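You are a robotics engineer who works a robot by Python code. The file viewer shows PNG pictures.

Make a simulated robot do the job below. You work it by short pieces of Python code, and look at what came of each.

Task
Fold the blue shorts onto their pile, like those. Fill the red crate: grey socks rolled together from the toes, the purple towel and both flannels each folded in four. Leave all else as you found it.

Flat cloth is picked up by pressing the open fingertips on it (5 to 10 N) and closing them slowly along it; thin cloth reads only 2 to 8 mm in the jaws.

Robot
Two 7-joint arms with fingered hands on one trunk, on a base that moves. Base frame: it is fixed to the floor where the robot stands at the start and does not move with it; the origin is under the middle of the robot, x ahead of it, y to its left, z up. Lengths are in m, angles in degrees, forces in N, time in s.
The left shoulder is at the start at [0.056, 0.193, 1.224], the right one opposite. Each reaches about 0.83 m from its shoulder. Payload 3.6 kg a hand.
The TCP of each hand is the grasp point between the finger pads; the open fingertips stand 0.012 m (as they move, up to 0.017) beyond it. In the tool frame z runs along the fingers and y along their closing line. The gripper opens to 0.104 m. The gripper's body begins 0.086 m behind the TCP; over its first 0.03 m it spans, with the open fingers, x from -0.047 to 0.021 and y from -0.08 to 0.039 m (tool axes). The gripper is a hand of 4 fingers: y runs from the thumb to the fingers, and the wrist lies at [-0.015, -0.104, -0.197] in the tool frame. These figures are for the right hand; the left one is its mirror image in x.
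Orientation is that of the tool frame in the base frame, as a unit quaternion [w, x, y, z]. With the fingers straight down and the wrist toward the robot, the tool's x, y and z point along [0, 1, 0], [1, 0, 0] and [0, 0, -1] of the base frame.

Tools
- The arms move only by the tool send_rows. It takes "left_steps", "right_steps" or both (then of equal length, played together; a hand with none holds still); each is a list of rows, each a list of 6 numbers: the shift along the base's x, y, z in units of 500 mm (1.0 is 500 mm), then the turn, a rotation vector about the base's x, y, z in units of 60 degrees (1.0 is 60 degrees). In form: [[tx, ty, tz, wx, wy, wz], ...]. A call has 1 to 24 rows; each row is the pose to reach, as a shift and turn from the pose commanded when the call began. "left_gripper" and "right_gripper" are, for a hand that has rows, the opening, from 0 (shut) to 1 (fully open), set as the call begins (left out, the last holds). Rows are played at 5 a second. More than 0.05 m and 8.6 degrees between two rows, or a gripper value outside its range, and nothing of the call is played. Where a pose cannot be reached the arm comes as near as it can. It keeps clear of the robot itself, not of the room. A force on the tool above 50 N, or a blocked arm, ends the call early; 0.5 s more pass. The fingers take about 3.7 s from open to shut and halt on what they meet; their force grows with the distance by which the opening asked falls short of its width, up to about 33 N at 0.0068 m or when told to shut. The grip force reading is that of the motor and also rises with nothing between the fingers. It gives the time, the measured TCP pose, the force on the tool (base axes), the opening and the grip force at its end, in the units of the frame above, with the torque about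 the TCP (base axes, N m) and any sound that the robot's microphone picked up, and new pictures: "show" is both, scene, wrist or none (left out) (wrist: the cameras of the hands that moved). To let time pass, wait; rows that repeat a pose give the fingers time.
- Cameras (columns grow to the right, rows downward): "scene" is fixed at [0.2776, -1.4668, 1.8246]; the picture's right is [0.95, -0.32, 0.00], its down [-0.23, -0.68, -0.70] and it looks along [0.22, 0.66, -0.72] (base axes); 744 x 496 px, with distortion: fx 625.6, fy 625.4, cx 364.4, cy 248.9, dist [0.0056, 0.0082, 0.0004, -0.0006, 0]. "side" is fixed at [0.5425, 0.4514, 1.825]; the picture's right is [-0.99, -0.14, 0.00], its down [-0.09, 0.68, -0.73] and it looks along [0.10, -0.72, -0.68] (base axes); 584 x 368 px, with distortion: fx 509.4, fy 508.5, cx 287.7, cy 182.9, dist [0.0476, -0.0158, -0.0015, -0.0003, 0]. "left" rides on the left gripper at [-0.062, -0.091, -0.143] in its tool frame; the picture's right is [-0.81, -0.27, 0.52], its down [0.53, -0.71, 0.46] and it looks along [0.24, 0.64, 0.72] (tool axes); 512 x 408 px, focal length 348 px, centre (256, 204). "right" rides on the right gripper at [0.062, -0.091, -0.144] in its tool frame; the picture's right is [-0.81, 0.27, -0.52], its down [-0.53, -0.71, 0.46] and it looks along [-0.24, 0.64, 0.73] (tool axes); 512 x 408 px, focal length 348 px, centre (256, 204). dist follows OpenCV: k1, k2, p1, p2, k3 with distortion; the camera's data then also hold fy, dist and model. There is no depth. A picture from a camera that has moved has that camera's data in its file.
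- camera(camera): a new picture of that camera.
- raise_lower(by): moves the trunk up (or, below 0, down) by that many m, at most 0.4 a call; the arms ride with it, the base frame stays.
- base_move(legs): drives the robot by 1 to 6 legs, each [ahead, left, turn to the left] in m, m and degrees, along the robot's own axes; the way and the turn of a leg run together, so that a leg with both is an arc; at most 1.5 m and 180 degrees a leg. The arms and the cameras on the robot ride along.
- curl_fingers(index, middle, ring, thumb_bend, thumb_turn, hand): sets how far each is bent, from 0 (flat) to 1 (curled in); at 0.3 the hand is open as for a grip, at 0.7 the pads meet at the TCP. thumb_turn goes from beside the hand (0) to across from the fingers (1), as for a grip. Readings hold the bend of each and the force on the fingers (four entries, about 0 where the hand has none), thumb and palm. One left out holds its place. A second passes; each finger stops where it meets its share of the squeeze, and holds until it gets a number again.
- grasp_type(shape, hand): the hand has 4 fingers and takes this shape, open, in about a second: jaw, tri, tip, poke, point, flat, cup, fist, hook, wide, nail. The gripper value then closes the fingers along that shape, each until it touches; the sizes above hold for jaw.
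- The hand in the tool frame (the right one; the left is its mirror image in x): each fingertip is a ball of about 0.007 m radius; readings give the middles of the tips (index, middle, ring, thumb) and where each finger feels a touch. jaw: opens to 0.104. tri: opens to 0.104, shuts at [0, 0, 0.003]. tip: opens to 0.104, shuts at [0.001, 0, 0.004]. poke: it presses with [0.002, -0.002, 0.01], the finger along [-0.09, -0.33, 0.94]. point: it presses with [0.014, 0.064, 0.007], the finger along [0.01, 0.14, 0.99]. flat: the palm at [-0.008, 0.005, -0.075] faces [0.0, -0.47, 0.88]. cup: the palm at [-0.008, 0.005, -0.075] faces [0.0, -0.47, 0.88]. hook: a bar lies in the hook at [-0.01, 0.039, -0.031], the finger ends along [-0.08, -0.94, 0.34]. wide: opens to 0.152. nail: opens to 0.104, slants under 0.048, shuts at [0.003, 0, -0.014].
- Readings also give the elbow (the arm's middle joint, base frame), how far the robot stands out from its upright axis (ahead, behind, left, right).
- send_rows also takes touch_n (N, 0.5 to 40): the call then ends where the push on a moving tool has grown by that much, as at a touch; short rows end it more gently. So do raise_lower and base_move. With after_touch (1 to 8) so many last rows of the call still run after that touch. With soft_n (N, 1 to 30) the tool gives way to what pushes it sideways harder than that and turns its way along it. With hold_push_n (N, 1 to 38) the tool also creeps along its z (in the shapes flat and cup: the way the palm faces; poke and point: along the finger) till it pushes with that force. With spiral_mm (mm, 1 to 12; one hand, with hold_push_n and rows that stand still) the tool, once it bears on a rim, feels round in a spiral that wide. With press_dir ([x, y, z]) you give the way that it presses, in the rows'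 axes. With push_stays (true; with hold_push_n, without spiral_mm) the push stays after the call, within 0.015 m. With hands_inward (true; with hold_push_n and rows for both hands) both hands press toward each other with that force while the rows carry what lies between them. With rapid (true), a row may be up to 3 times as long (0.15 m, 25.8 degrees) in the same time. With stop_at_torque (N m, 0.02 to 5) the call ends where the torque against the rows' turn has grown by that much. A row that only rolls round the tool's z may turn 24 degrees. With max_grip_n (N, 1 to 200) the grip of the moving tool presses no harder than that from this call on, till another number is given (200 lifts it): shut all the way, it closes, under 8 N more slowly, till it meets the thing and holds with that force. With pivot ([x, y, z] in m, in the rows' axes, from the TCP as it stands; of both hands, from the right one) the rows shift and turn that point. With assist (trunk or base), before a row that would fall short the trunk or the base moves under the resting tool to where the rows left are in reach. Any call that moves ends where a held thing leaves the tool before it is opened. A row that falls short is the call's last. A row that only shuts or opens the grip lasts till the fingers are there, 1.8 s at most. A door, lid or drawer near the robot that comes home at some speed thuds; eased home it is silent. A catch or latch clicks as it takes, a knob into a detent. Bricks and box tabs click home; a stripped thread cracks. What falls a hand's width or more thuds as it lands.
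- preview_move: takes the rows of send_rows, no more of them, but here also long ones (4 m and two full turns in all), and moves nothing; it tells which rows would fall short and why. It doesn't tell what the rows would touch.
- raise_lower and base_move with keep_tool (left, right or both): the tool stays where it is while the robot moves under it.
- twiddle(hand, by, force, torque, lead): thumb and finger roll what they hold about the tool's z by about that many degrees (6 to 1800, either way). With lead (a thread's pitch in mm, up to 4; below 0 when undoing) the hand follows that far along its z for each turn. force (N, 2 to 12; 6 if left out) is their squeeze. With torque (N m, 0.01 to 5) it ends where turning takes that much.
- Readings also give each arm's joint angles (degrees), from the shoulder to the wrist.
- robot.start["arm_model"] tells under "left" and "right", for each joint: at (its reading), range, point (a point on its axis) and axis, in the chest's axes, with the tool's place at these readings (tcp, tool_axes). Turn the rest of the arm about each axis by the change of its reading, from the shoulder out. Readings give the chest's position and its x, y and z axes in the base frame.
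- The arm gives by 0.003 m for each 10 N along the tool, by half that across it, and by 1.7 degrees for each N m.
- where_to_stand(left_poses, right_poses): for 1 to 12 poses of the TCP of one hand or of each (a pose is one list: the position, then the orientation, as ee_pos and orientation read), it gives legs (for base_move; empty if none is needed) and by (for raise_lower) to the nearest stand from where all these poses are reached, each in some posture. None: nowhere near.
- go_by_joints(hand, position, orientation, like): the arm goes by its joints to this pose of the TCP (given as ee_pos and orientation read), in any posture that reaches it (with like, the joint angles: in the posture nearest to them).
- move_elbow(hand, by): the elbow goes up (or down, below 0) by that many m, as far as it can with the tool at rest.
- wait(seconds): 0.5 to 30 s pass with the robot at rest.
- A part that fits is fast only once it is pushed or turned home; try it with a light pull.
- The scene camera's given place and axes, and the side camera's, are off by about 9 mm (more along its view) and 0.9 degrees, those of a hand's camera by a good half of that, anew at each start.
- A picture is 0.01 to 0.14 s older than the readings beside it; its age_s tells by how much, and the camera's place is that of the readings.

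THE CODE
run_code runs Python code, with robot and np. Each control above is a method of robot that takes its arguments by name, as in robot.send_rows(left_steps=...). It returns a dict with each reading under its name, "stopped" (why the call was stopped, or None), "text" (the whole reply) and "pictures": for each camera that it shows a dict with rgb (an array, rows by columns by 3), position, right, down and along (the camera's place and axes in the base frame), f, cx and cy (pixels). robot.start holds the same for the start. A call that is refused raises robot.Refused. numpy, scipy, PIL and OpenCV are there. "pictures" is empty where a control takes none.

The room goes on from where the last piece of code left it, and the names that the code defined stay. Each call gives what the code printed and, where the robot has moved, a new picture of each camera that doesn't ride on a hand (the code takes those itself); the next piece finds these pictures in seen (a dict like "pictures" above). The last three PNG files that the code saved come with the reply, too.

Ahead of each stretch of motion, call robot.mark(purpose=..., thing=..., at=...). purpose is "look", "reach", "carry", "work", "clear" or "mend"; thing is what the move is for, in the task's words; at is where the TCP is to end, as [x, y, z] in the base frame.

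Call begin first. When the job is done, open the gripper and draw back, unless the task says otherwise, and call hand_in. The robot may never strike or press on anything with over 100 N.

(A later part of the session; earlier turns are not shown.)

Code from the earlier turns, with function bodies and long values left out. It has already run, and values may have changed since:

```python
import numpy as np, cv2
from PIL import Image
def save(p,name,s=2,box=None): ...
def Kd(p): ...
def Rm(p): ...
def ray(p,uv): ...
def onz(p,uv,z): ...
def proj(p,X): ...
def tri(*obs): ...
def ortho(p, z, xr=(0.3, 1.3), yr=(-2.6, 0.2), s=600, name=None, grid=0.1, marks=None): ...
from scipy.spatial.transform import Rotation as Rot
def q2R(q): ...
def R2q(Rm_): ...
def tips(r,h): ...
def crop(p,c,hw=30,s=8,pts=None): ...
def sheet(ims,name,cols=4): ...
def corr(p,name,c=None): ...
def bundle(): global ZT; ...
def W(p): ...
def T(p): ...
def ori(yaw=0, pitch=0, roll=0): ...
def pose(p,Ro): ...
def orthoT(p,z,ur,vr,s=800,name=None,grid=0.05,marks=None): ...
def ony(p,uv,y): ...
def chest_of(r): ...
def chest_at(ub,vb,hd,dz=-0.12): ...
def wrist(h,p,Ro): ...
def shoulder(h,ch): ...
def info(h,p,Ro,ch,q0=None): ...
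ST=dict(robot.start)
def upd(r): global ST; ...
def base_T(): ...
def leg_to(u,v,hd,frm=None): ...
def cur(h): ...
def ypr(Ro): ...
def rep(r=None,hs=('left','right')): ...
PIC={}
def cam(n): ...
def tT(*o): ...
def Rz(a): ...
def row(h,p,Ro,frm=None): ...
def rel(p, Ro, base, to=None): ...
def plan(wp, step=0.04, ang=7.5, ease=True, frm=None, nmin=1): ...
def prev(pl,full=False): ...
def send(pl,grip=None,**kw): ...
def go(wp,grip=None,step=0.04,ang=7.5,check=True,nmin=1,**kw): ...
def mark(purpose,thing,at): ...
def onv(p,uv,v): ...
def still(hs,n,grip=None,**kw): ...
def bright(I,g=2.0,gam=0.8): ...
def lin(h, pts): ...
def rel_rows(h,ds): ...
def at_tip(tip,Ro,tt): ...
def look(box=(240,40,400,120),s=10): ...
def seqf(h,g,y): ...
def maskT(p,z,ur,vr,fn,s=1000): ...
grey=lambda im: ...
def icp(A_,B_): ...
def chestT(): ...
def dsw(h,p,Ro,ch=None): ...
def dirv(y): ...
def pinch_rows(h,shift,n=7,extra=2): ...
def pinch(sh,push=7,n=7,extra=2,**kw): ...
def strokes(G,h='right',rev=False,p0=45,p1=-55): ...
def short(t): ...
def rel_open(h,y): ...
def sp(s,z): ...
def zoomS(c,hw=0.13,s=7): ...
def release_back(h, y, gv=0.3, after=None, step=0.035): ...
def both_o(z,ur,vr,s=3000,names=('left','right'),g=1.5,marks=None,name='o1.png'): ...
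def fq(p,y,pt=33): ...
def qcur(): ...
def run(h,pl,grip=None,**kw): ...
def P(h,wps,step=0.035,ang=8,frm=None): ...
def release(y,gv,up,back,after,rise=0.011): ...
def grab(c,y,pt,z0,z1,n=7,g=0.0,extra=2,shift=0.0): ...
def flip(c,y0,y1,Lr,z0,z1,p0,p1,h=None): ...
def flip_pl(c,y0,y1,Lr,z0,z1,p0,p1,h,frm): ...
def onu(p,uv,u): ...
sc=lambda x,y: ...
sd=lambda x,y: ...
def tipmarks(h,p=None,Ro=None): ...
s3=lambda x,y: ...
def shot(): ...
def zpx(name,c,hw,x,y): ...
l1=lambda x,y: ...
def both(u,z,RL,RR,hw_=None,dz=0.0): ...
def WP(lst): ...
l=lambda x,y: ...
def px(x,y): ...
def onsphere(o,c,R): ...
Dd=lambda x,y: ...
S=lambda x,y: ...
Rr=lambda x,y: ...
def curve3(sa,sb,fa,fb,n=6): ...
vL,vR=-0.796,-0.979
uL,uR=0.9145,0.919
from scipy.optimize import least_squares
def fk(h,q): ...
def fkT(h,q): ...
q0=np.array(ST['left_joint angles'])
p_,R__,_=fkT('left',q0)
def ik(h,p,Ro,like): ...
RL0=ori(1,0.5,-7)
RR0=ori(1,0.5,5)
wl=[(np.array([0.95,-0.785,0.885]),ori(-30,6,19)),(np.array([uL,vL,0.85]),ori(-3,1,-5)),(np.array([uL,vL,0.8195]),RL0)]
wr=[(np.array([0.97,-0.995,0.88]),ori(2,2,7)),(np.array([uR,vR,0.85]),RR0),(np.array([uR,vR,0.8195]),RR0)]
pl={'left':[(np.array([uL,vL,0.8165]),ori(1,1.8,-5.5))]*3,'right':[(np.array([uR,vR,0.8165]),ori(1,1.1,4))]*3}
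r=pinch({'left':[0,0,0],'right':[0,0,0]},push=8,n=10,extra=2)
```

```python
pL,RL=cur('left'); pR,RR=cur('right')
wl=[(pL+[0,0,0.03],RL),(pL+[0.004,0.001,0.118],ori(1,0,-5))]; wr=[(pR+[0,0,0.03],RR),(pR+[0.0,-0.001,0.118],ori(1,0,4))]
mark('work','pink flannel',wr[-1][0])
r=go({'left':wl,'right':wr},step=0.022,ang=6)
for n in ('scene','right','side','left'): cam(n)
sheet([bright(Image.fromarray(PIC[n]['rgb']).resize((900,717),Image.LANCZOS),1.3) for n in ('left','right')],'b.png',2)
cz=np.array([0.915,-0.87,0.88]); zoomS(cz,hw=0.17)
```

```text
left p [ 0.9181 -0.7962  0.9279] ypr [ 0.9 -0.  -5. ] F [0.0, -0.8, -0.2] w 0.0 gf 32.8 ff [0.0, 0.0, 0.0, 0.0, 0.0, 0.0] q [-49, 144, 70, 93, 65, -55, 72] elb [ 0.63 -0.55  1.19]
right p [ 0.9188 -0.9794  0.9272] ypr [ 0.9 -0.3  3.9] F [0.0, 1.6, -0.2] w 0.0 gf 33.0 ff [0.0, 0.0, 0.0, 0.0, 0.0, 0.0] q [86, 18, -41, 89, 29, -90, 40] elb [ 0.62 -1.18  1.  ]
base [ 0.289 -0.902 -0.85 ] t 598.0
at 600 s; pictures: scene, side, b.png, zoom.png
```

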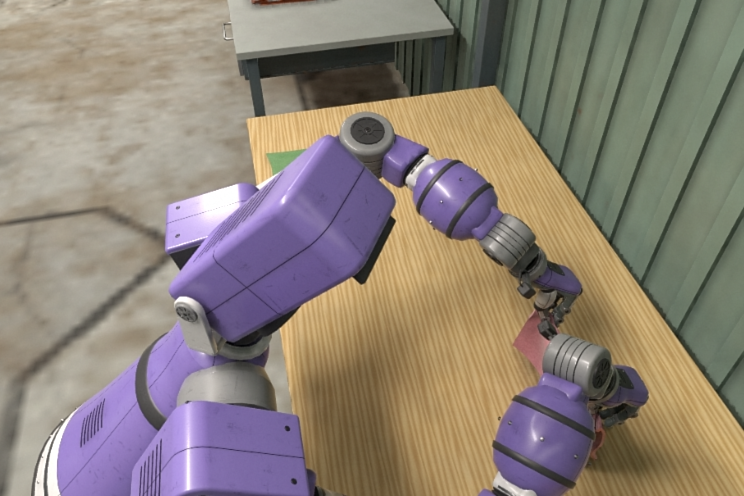

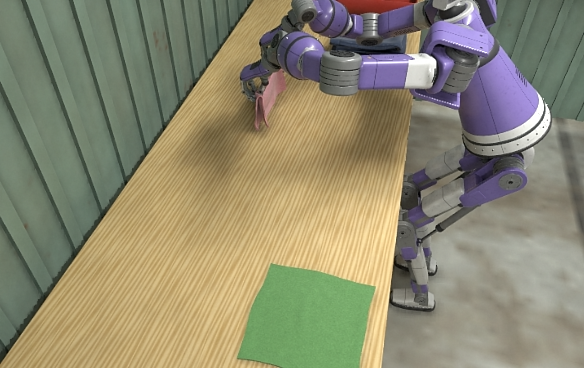

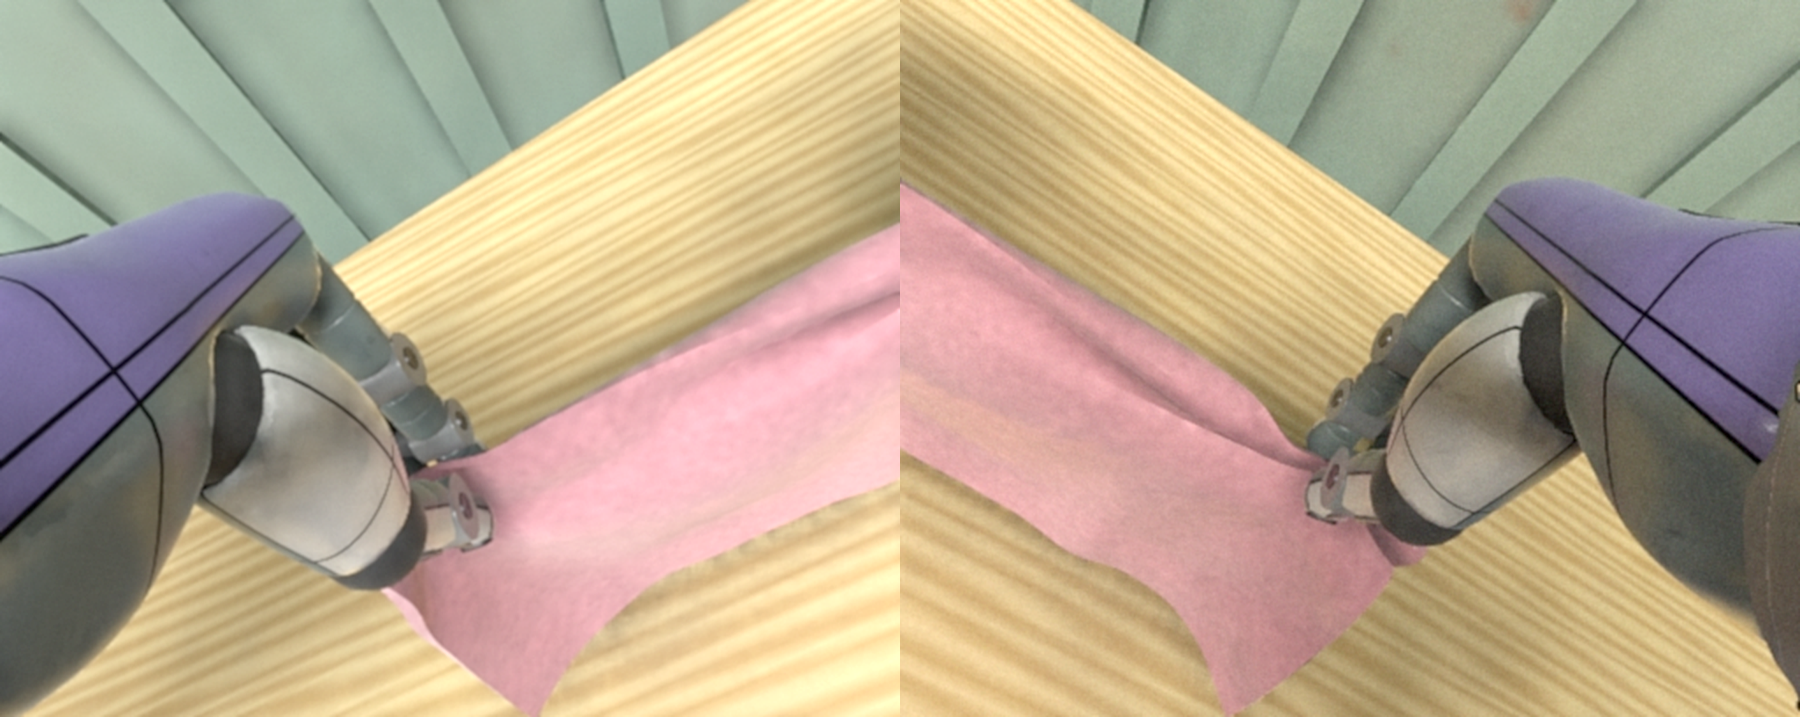

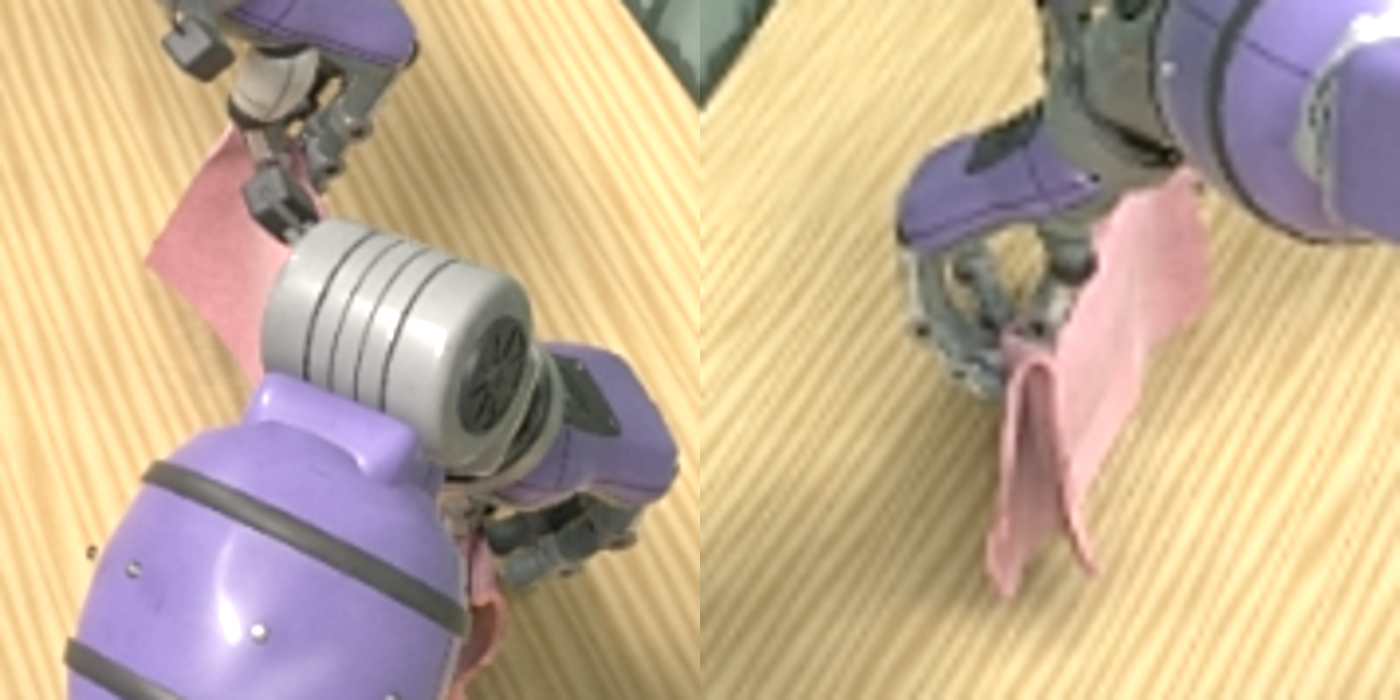

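```python
path=[(0.85,0.938,0),(0.775,0.936,0),(0.748,0.922,0),(0.765,0.906,0),(0.80,0.896,-1),(0.84,0.877,-5),(0.875,0.85,-11),(0.897,0.825,-16)]
wl=[(np.array([u,-0.7965,z]),ori(1,pt,-7)) for u,z,pt in path]; wr=[(np.array([u+0.002,-0.979,z]),ori(1,pt,5)) for u,z,pt in path]
pl=plan({'left':wl,'right':wr},0.02,6); t=prev(pl,True); print(len(pl['left']),t[:400])
```

```text
19 left hand would fall short: row 19 (row 19: joint 1, 2 at its end (1 is at the shoulder); short by 0.004 m and 1.0 degrees; another posture of the arm reaches the last pose; with assist the robot looks for a place from which the rows are in reach)
at 602 s; pictures: scene, side
```

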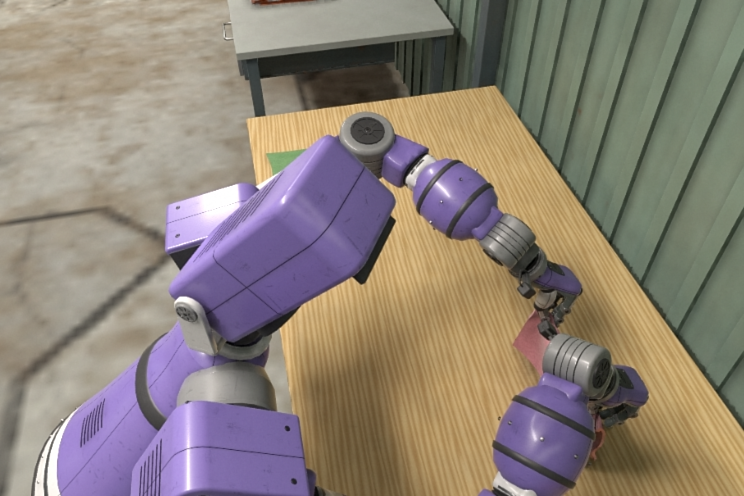

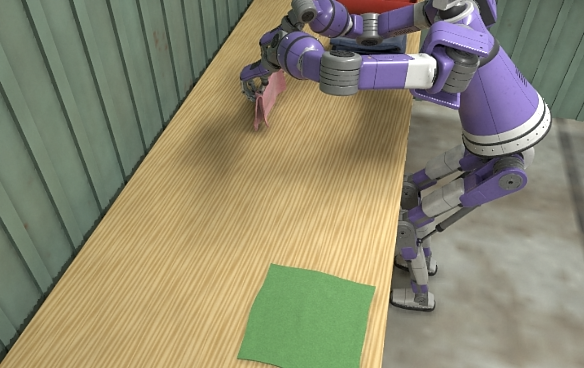

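```python
dv=[0.015,0.03]+[0.035]*6
wl=[(np.array([u,-0.7965+d,z]),ori(1,pt,-7)) for (u,z,pt),d in zip(path,dv)]; wr=[(np.array([u+0.002,-0.979+d,z]),ori(1,pt,5)) for (u,z,pt),d in zip(path,dv)]
mark('work','pink flannel',wr[-1][0])
r=go({'left':wl,'right':wr},step=0.02,ang=6)
for n in ('scene','right','side','left'): cam(n)
sheet([bright(Image.fromarray(PIC[n]['rgb']).resize((900,717),Image.LANCZOS),1.3) for n in ('left','right')],'b.png',2)
cz=np.array([0.85,-0.85,0.82]); zoomS(cz,hw=0.17)
```

```text
left p [ 0.8968 -0.7616  0.8253] ypr [  1.1 -16.2  -7. ] F [-0.4, -0.2, 0.2] w 0.0 gf 32.9 ff [0.0, 0.1, 0.0, 0.0, 0.1, 0.1] q [-58, 145, 66, 79, 84, -49, 52] elb [ 0.63 -0.56  1.14]
right p [ 0.8987 -0.9438  0.8252] ypr [  1.  -15.9   4.9] F [-0.7, 1.0, 0.7] w 0.0 gf 32.6 ff [0.0, 0.0, 0.0, 0.1, 0.0, 0.1] q [84, 11, -45, 72, 34, -87, 37] elb [ 0.62 -1.14  0.98]
base [ 0.289 -0.902 -0.75 ] t 606.2
at 606 s; pictures: scene, side, b.png, zoom.png
```

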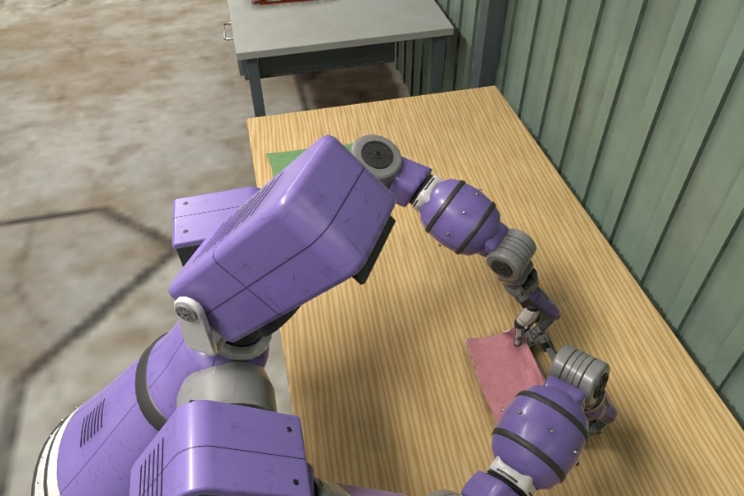

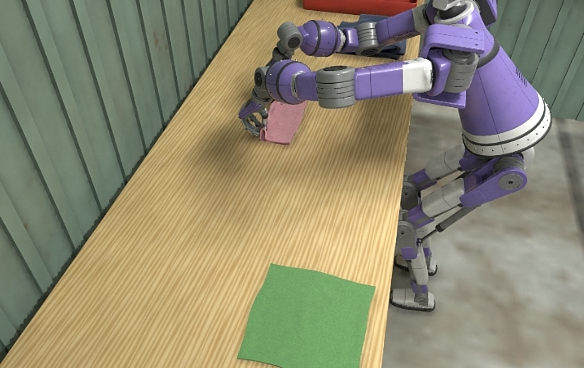

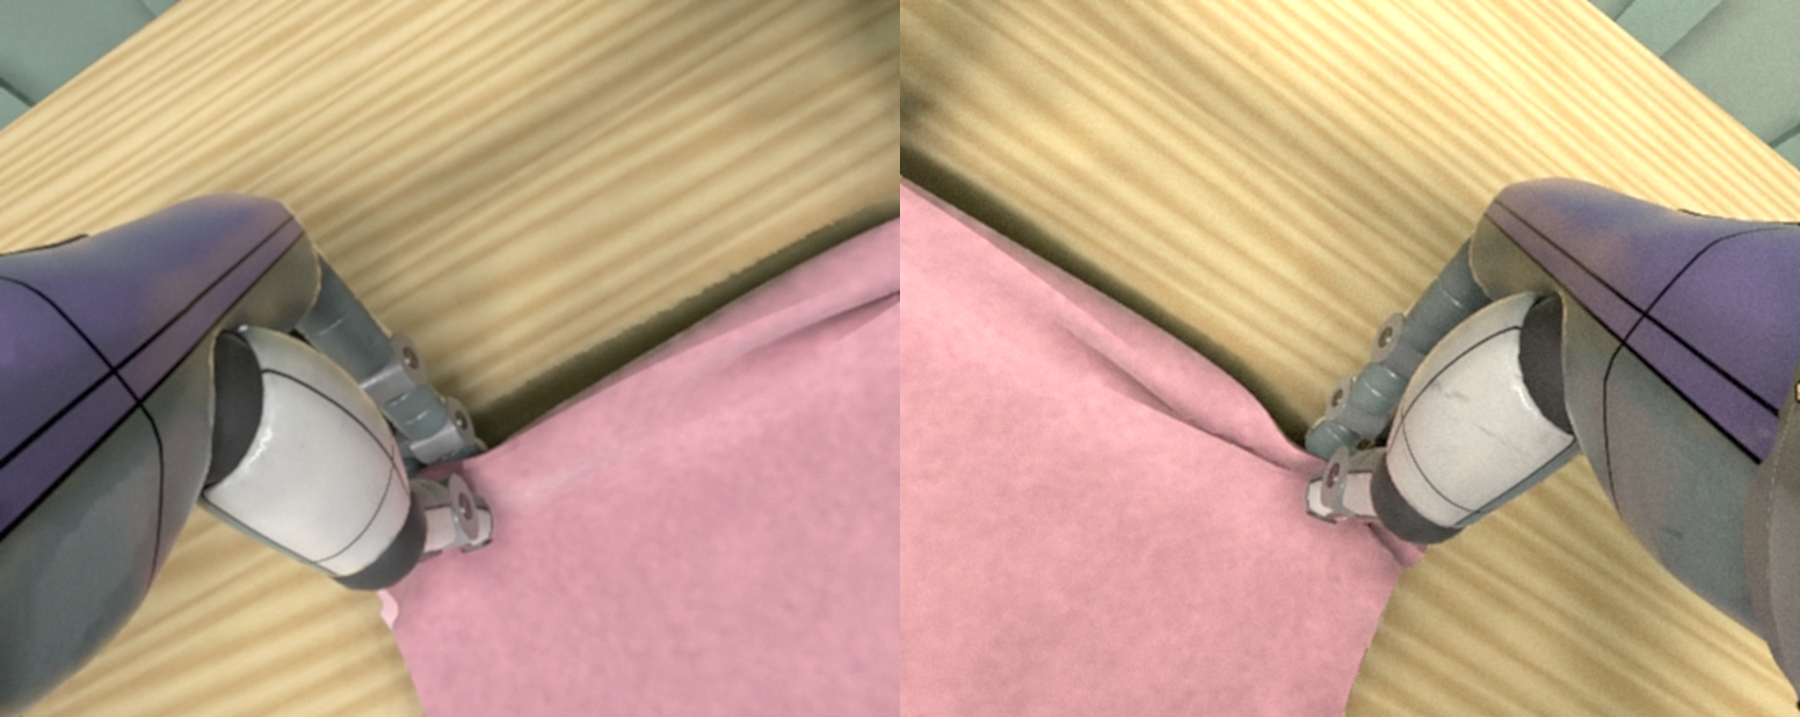

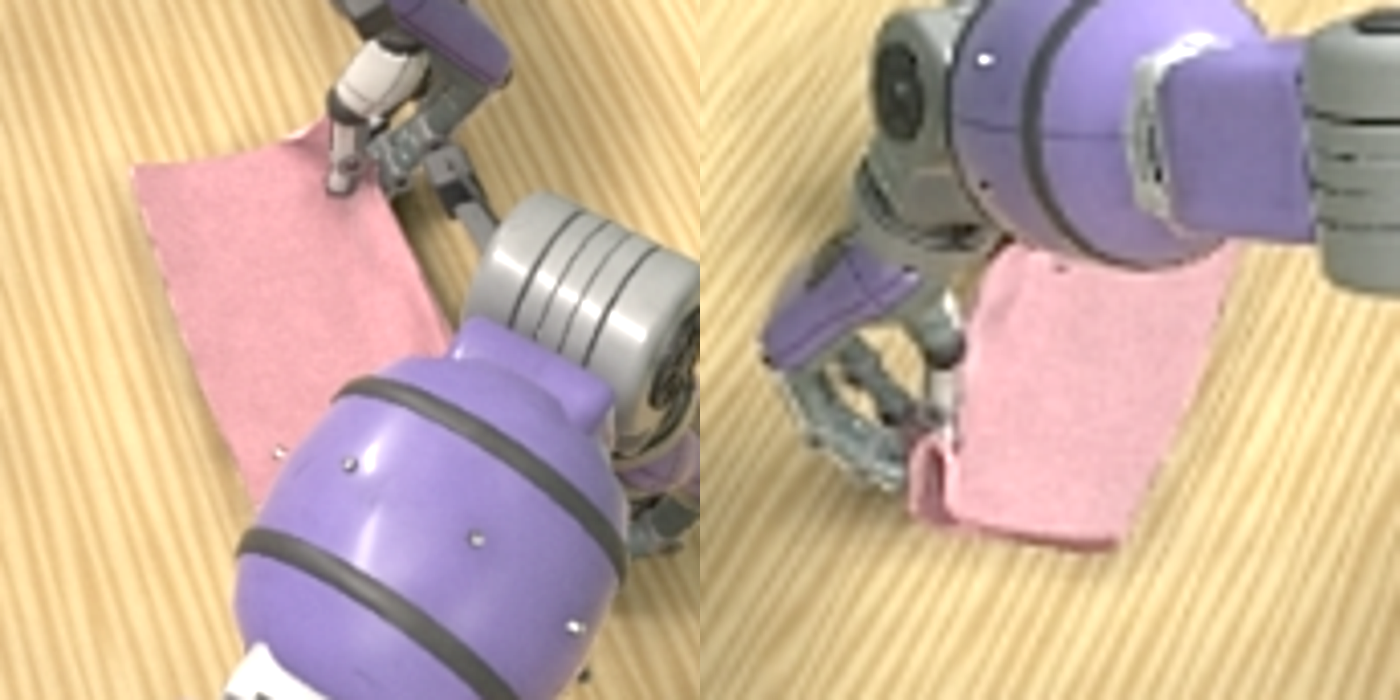

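```python
pL,RL=cur('left'); pR,RR=cur('right')
seq=((0,0.002,-16),(0.001,0.004,-15),(0.003,0.006,-14),(0.007,0.008,-12),(0.014,0.011,-10),(0.024,0.017,-7),(0.032,0.028,-4),(0.034,0.044,-1),(0.03,0.06,2),(0.026,0.068,3))
pl={'left':[(pL+[a,0,z],ori(1,pt,-7)) for a,z,pt in seq],'right':[(pR+[a,0,z],ori(1,pt,5)) for a,z,pt in seq]}
t=prev(pl); print(t); assert 'every row' in t
mark('clear','pink flannel',pl['right'][-1][0])
r=send(pl,grip={'left':0.35,'right':0.35}); rep(r,['left','right'])
for n in ('scene','right','side','left'): cam(n)
sheet([bright(Image.fromarray(PIC[n]['rgb']).resize((900,717),Image.LANCZOS),1.3) for n in ('left','right')],'b.png',2)
sheet([bright(orthoT(PIC[n],0.81,(0.72,0.98),(-1.04,-0.68),2200,grid=0.02),1.15) for n in ('left','right','scene','side')],'o1.png',2)
```

```text
every row is in reach
left p [ 0.9234 -0.7612  0.8937] ypr [ 0.6  3.  -6.8] F [-0.2, 0.4, 0.2] w 0.0369 gf 0.0 ff [0.1, 0.0, 0.1, 0.0, 0.0, 0.1] q [-52, 139, 66, 94, 57, -46, 75] elb [ 0.61 -0.53  1.17]
right p [ 0.9251 -0.9442  0.8931] ypr [1.2 3.  5.2] F [-0.2, 0.1, 0.2] w 0.0382 gf 0.1 ff [0.0, 0.0, 0.0, 0.0, 0.1, 0.0] q [83, 15, -46, 87, 24, -82, 44] elb [ 0.61 -1.16  0.98]
base [ 0.289 -0.902 -0.75 ] t 608.8
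at 609 s; pictures: scene, side, b.png, o1.png
```

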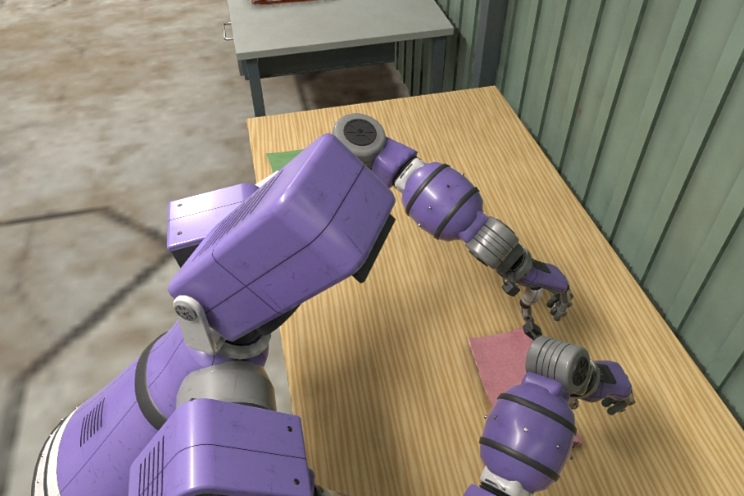

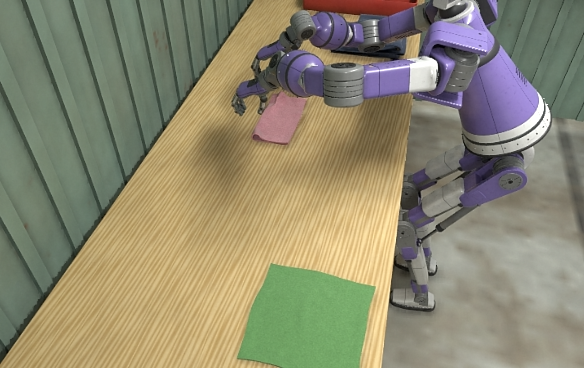

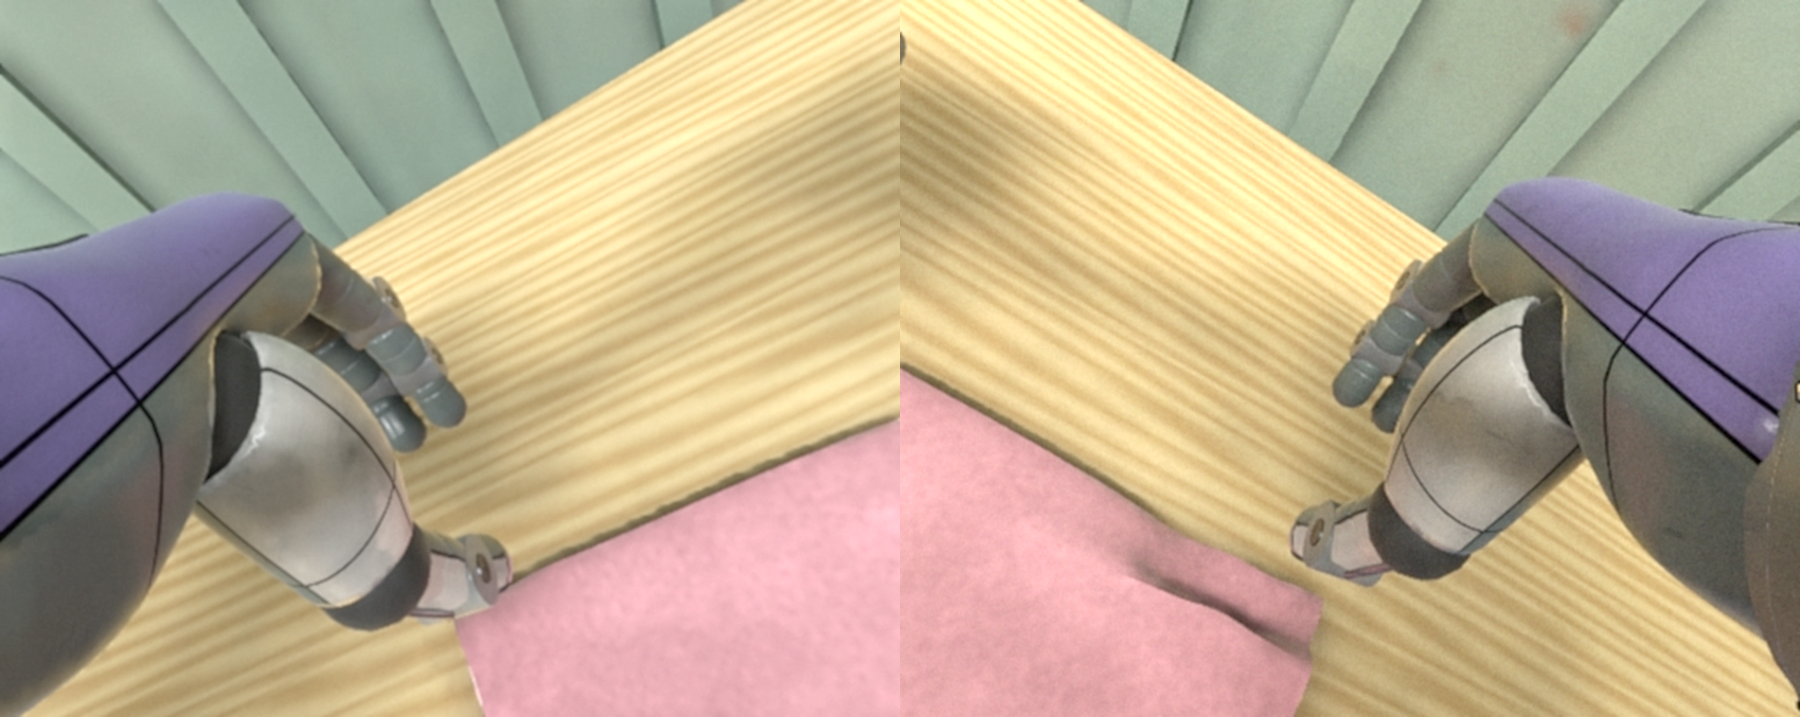

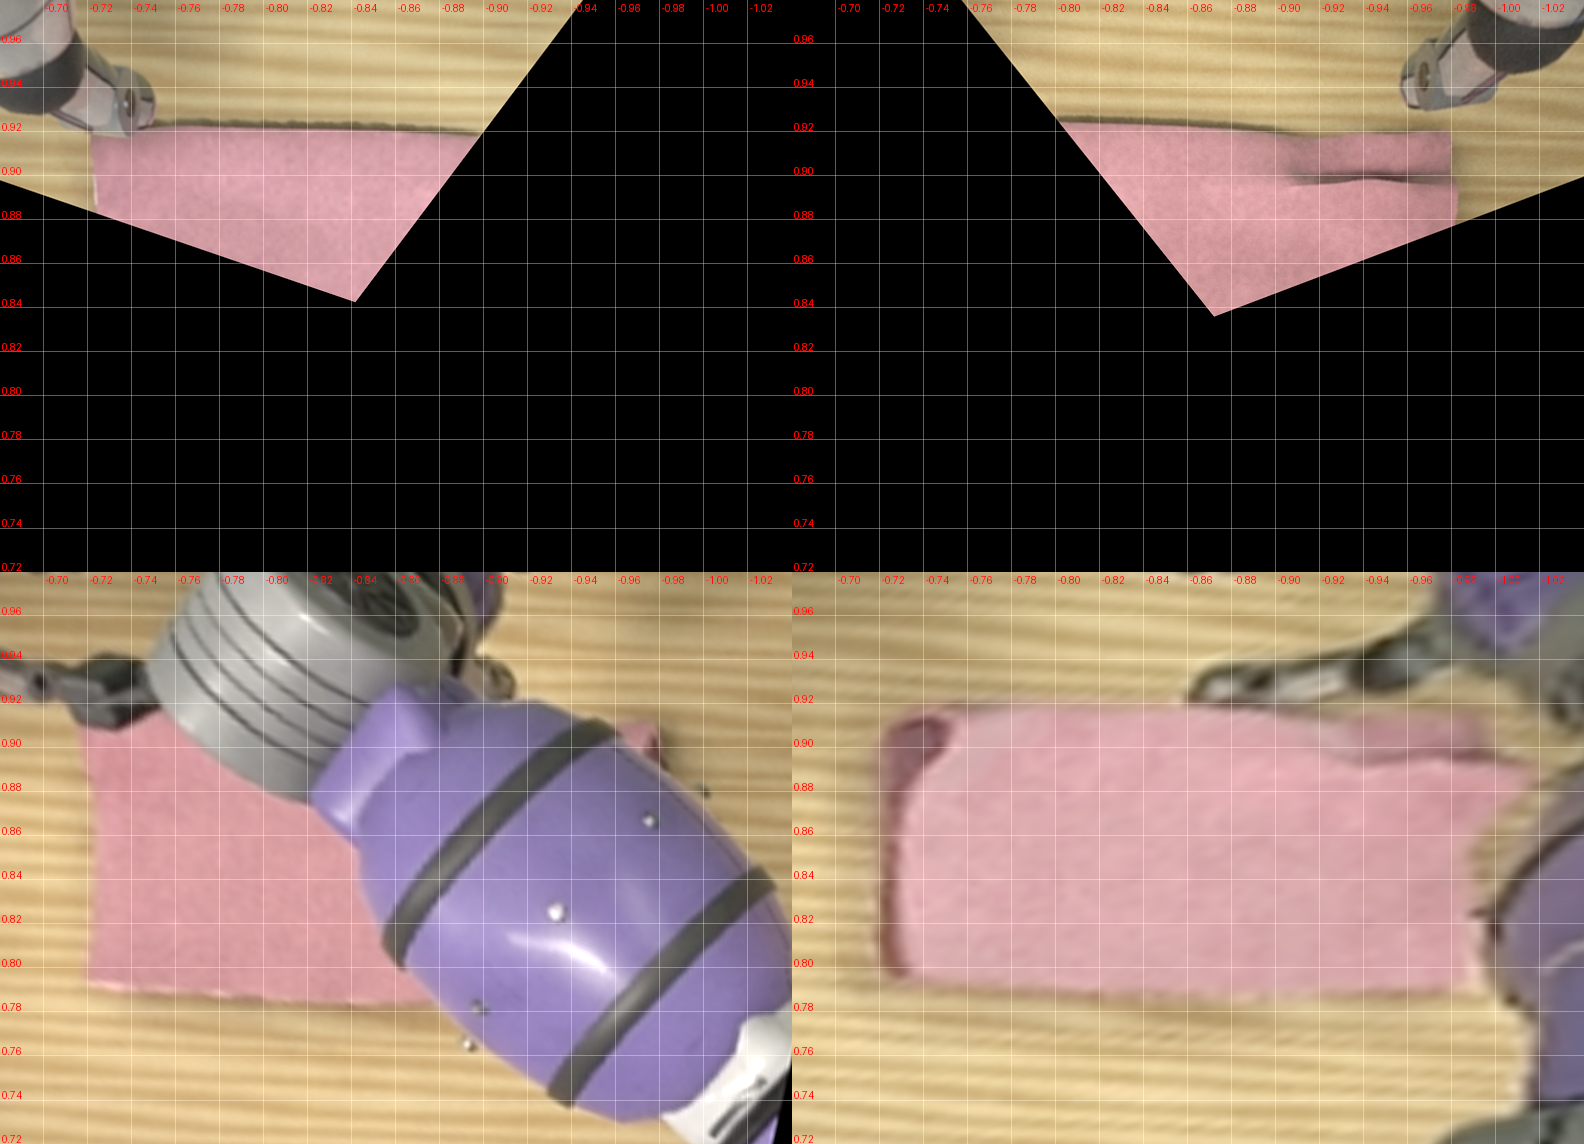

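```python
c=np.array([0.851,-0.852,0])
wr=[(np.array([0.90,-0.92,0.895]),ori(32,2,2)),(np.array([0.865,-0.875,0.88]),ori(70,1,1)),(c+[0,0,0.85],ori(88,1,0)),(c+[0,0,0.8245],ori(89,1,0))]
wl=[(np.array([0.895,-0.70,0.93]),ori(-18,8,-4)),(np.array([0.855,-0.635,0.98]),ori(-44,15,0)),(np.array([0.83,-0.615,1.01]),ori(-60,19,0)),(np.array([0.825,-0.612,1.015]),ori(-65,20,0))]
pl=plan({'left':wl,'right':wr},0.035,7.5); print(len(pl['right']),prev(pl,True))
mark('reach','pink flannel',wr[-1][0])
r=go({'left':wl,'right':wr},grip={'right':0.6},step=0.035,ang=7.5)
print(tipmarks('right').round(4))
for n in ('scene','right','side','left'): cam(n)
sheet([bright(orthoT(PIC[n],0.811,(0.72,0.98),(-1.04,-0.68),2200,grid=0.02,marks=tipmarks('right')),1.15) for n in ('left','right','scene','side')],'o1.png',2)
```

```text
14 every row is in reach
left p [ 0.8248 -0.6124  1.0148] ypr [-65.   20.3   0. ] F [-0.8, 0.1, -0.3] w 0.0369 gf 0.1 ff [0.1, 0.0, 0.0, 0.0, 0.0, 0.0] q [-49, 107, 78, 85, 145, -59, -68] elb [ 0.48 -0.42  1.16]
right p [ 0.8504 -0.8519  0.8246] ypr [89.2  0.9 -0.2] F [-0.2, -0.2, 0.2] w 0.0611 gf 0.2 ff [0.1, 0.0, 0.0, 0.0, 0.0, 0.1] q [86, 8, -51, 64, 74, -76, -52] elb [ 0.63 -1.12  0.99]
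base [ 0.289 -0.902 -0.75 ] t 612.1 
[[ 0.8439 -0.8134  0.8212]
 [ 0.8621 -0.8145  0.8208]
 [ 0.8782 -0.8144  0.8243]
 [ 0.8499 -0.891   0.8207]]
at 612 s; pictures: scene, side, o1.png
```

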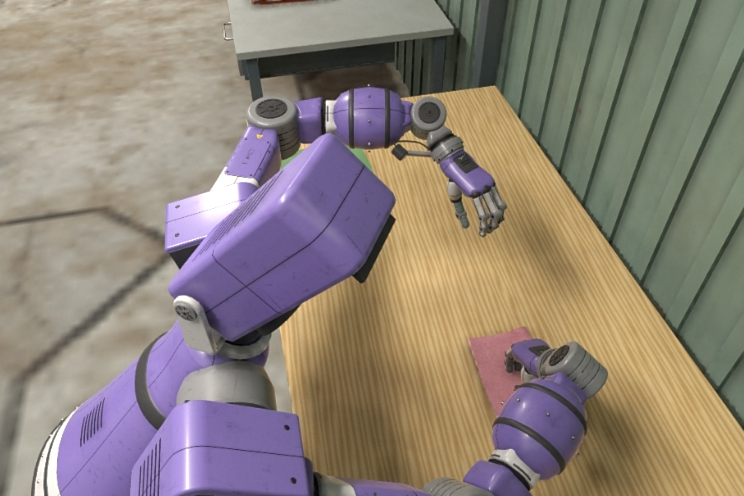

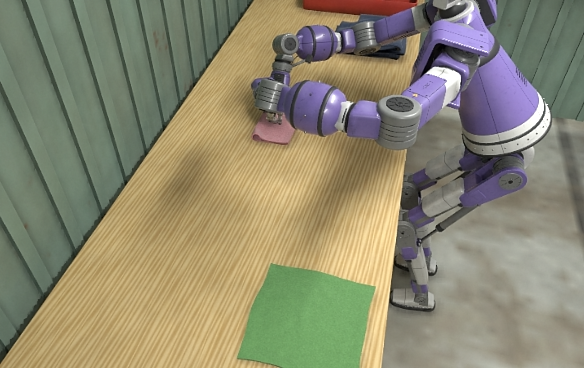

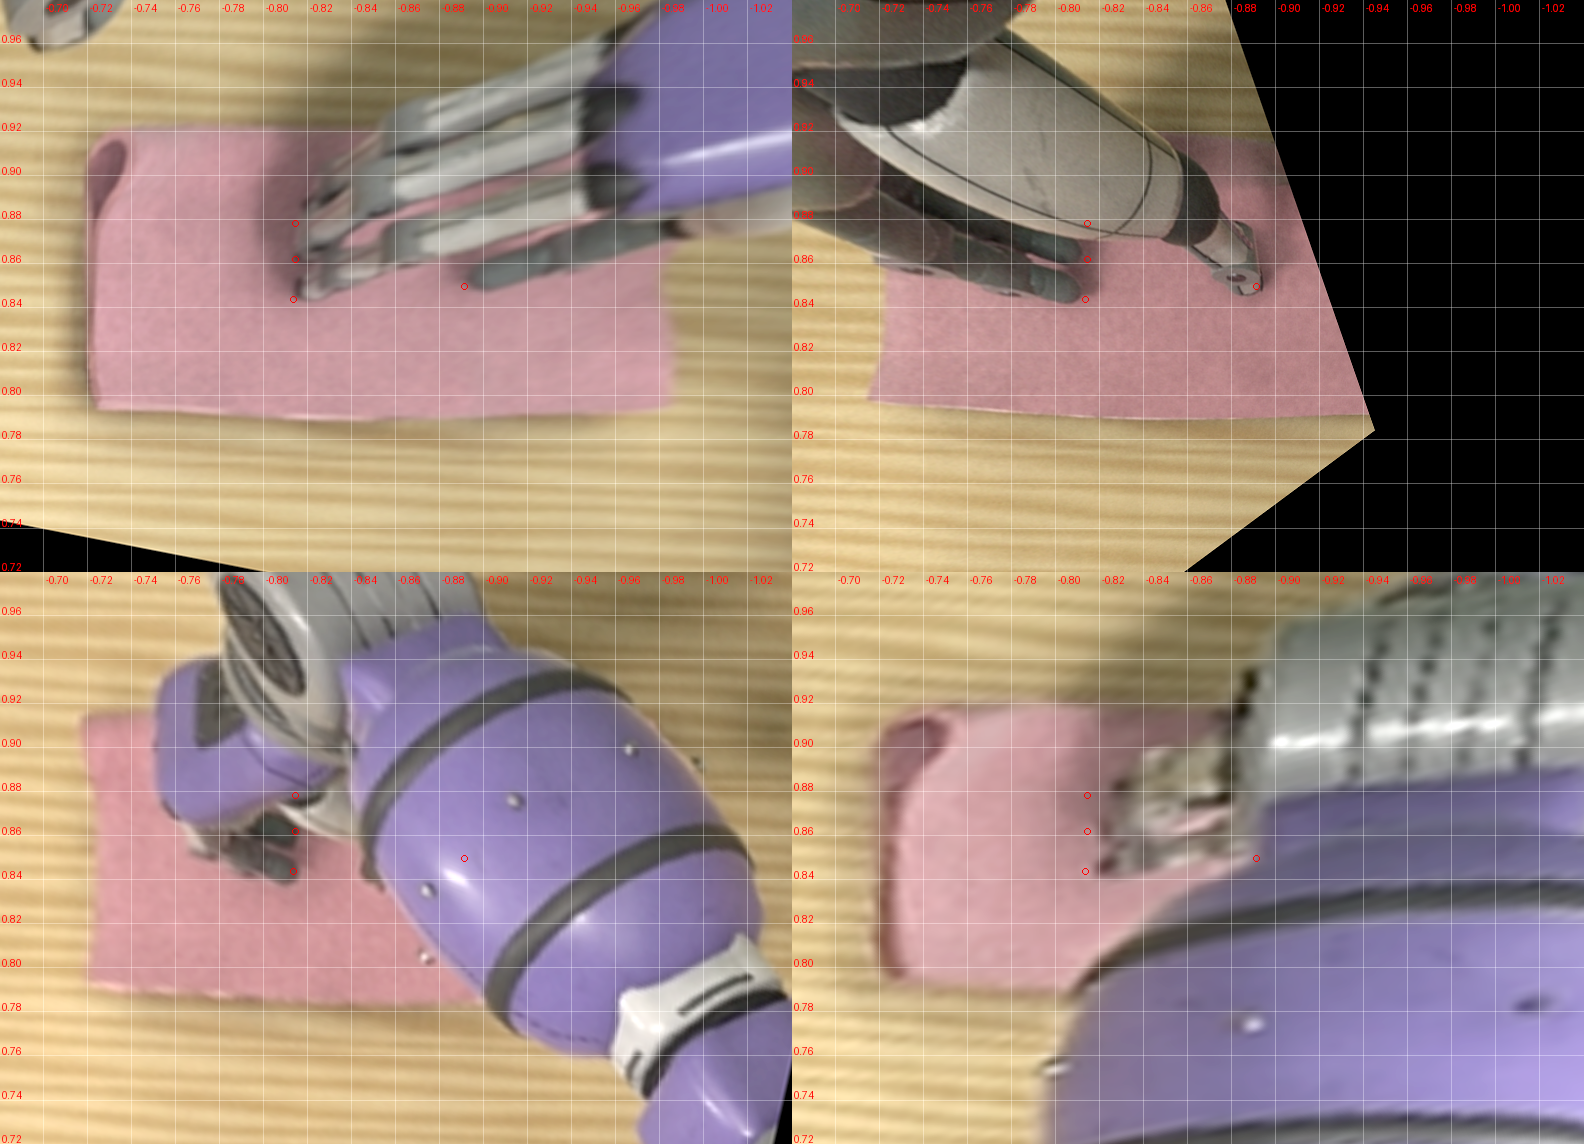

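```python
mark('work','pink flannel',c+[0,0,0.817])
r=send({'right':[(c+[0,0,0.8205],ori(89,1,0))]*3},hold_push_n=9); rep(r,['right'])
r=pinch({'right':[0,0,0]},push=9,n=10,extra=2)
print(tipmarks('right').round(4))
for n in ('scene','right','side','left'): cam(n)
sheet([bright(Image.fromarray(PIC[n]['rgb']).resize((900,717),Image.LANCZOS),1.3) for n in ('left','right')],'b.png',2)
sheet([bright(orthoT(PIC[n],0.811,(0.72,0.98),(-1.04,-0.68),2200,grid=0.02,marks=tipmarks('right')),1.15) for n in ('left','scene')],'o1.png',2)
```

```text
right p [ 0.8518 -0.8515  0.816 ] ypr [89.   1.  -0.1] F [-1.2, -0.6, 9.4] w 0.0611 gf 0.1 ff [0.0, 0.1, 0.1, 0.0, 0.1, 0.0] q [86, 8, -51, 62, 74, -75, -53] elb [ 0.62 -1.12  0.99]
base [ 0.289 -0.902 -0.85 ] t 613.2 
right p [ 0.8525 -0.8518  0.8171] ypr [89.   1.2 -0.3] F [-0.7, -0.7, 9.4] w 0.0 gf 32.6 ff [0.1, 0.0, 0.0, 0.0, 0.1, 0.0] q [86, 8, -50, 62, 74, -75, -53] elb [ 0.62 -1.12  0.99]
base [ 0.289 -0.902 -0.85 ] t 618.5 
[[ 0.8462 -0.8498  0.813 ]
 [ 0.8637 -0.8493  0.8118]
 [ 0.8812 -0.8526  0.8173]
 [ 0.8518 -0.869   0.8136]]
at 619 s; pictures: scene, side, b.png, o1.png
```

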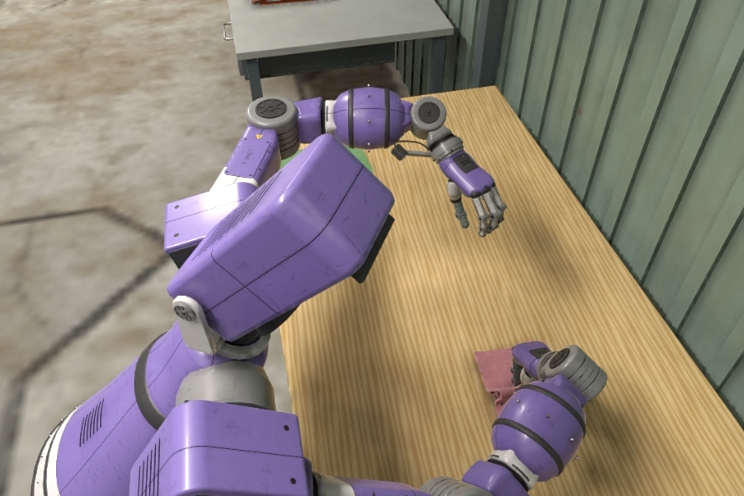

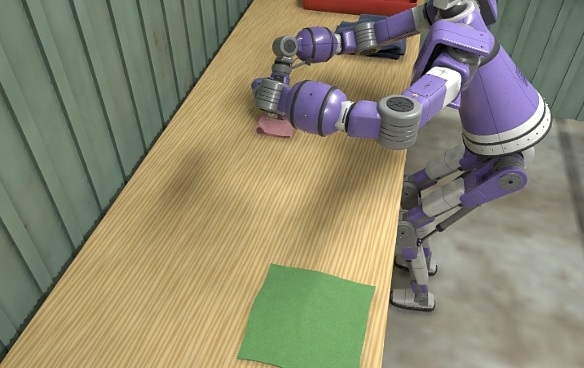

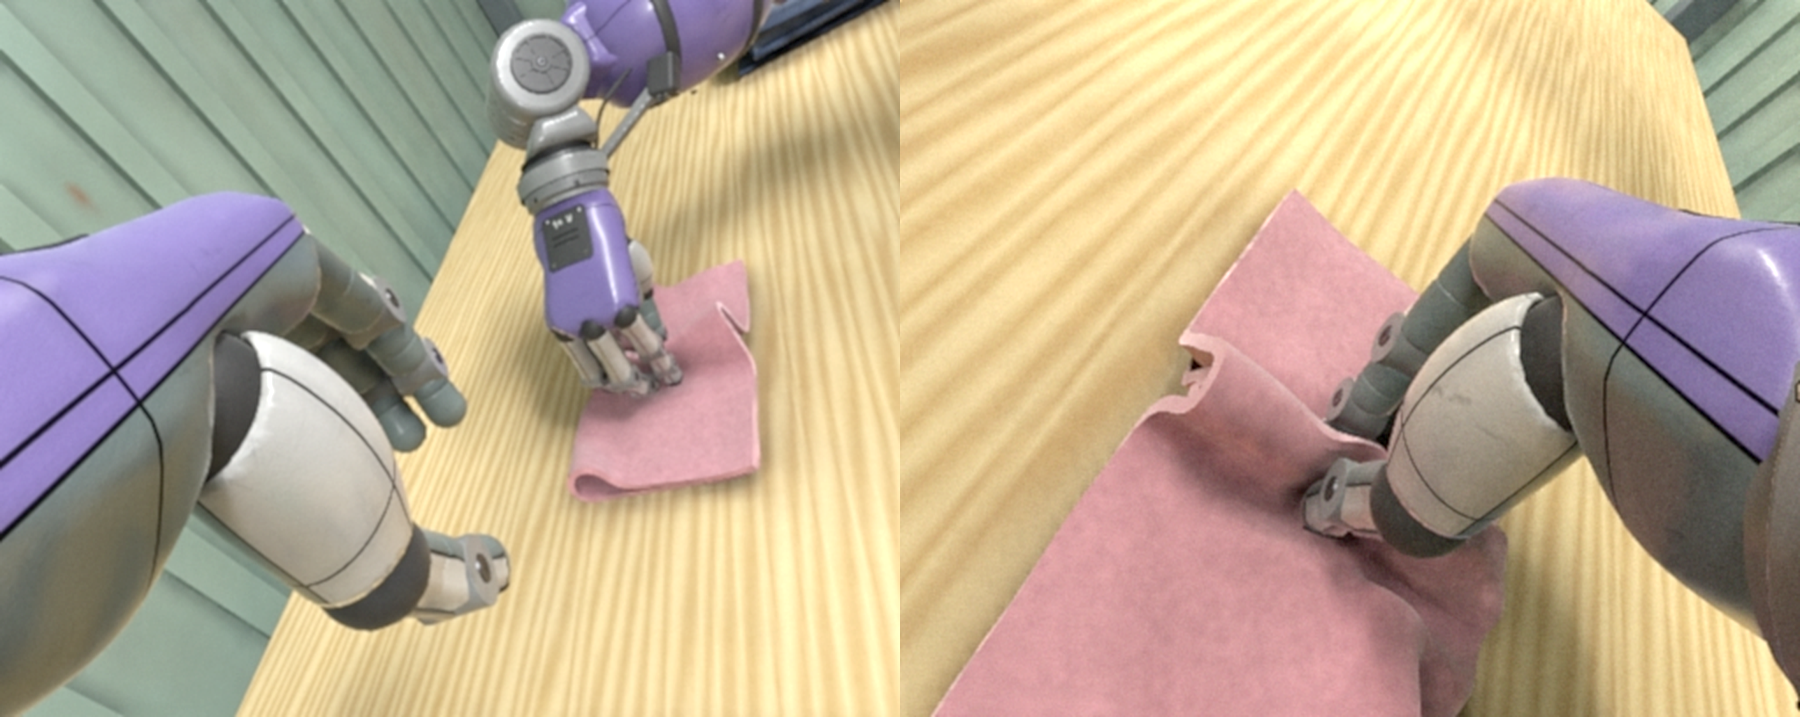

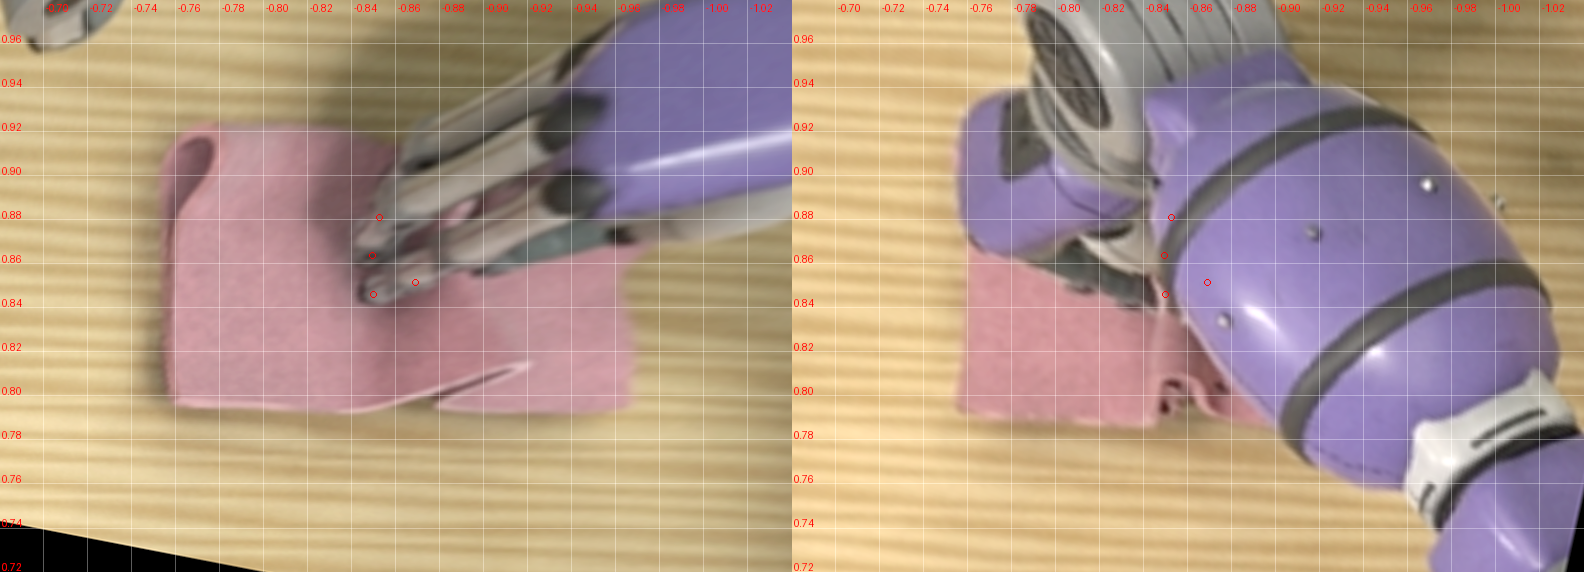

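```python
p,Ro=cur('right'); pl_,Rl=cur('left')
wr=[(p+[0,-0.003,0.035],Ro),(p+[0,-0.006,0.125],ori(86,0)),(np.array([0.83,-0.93,0.99]),ori(52,2)),(np.array([0.78,-1.07,1.025]),ori(0,3))]
wl=[(pl_,Rl),(pl_+[0,0,0.002],Rl),(np.array([0.82,-0.645,1.03]),ori(-69,20)),(np.array([0.81,-0.72,1.06]),ori(-76,20))]
pl=plan({'left':wl,'right':wr},0.028,6.5); print(len(pl['right']),prev(pl,True))
mark('work','pink flannel',wr[-1][0])
r=go({'left':wl,'right':wr},step=0.028,ang=6.5)
for n in ('scene','right','side','left'): cam(n)
sheet([bright(Image.fromarray(PIC[n]['rgb']).resize((900,717),Image.LANCZOS),1.3) for n in ('left','right')],'b.png',2)
```

```text
19 every row is in reach
left p [ 0.8105 -0.7193  1.0596] ypr [-75.8  19.7  -0.1] F [-0.1, 0.7, 0.9] w 0.0369 gf 0.2 ff [0.1, 0.1, 0.0, 0.1, 0.0, 0.0] q [-46, 115, 82, 93, 142, -59, -59] elb [ 0.52 -0.44  1.18]
right p [ 0.7791 -1.0704  1.0207] ypr [-0.2  3.   0.4] F [-0.8, -0.1, 0.4] w 0.0 gf 33.1 ff [0.1, 0.0, 0.0, 0.1, 0.0, 0.0] q [92, 47, -43, 128, 51, -104, 58] elb [ 0.57 -1.31  1.06]
base [ 0.289 -0.902 -0.75 ] t 622.8
at 623 s; pictures: scene, side, b.png
```

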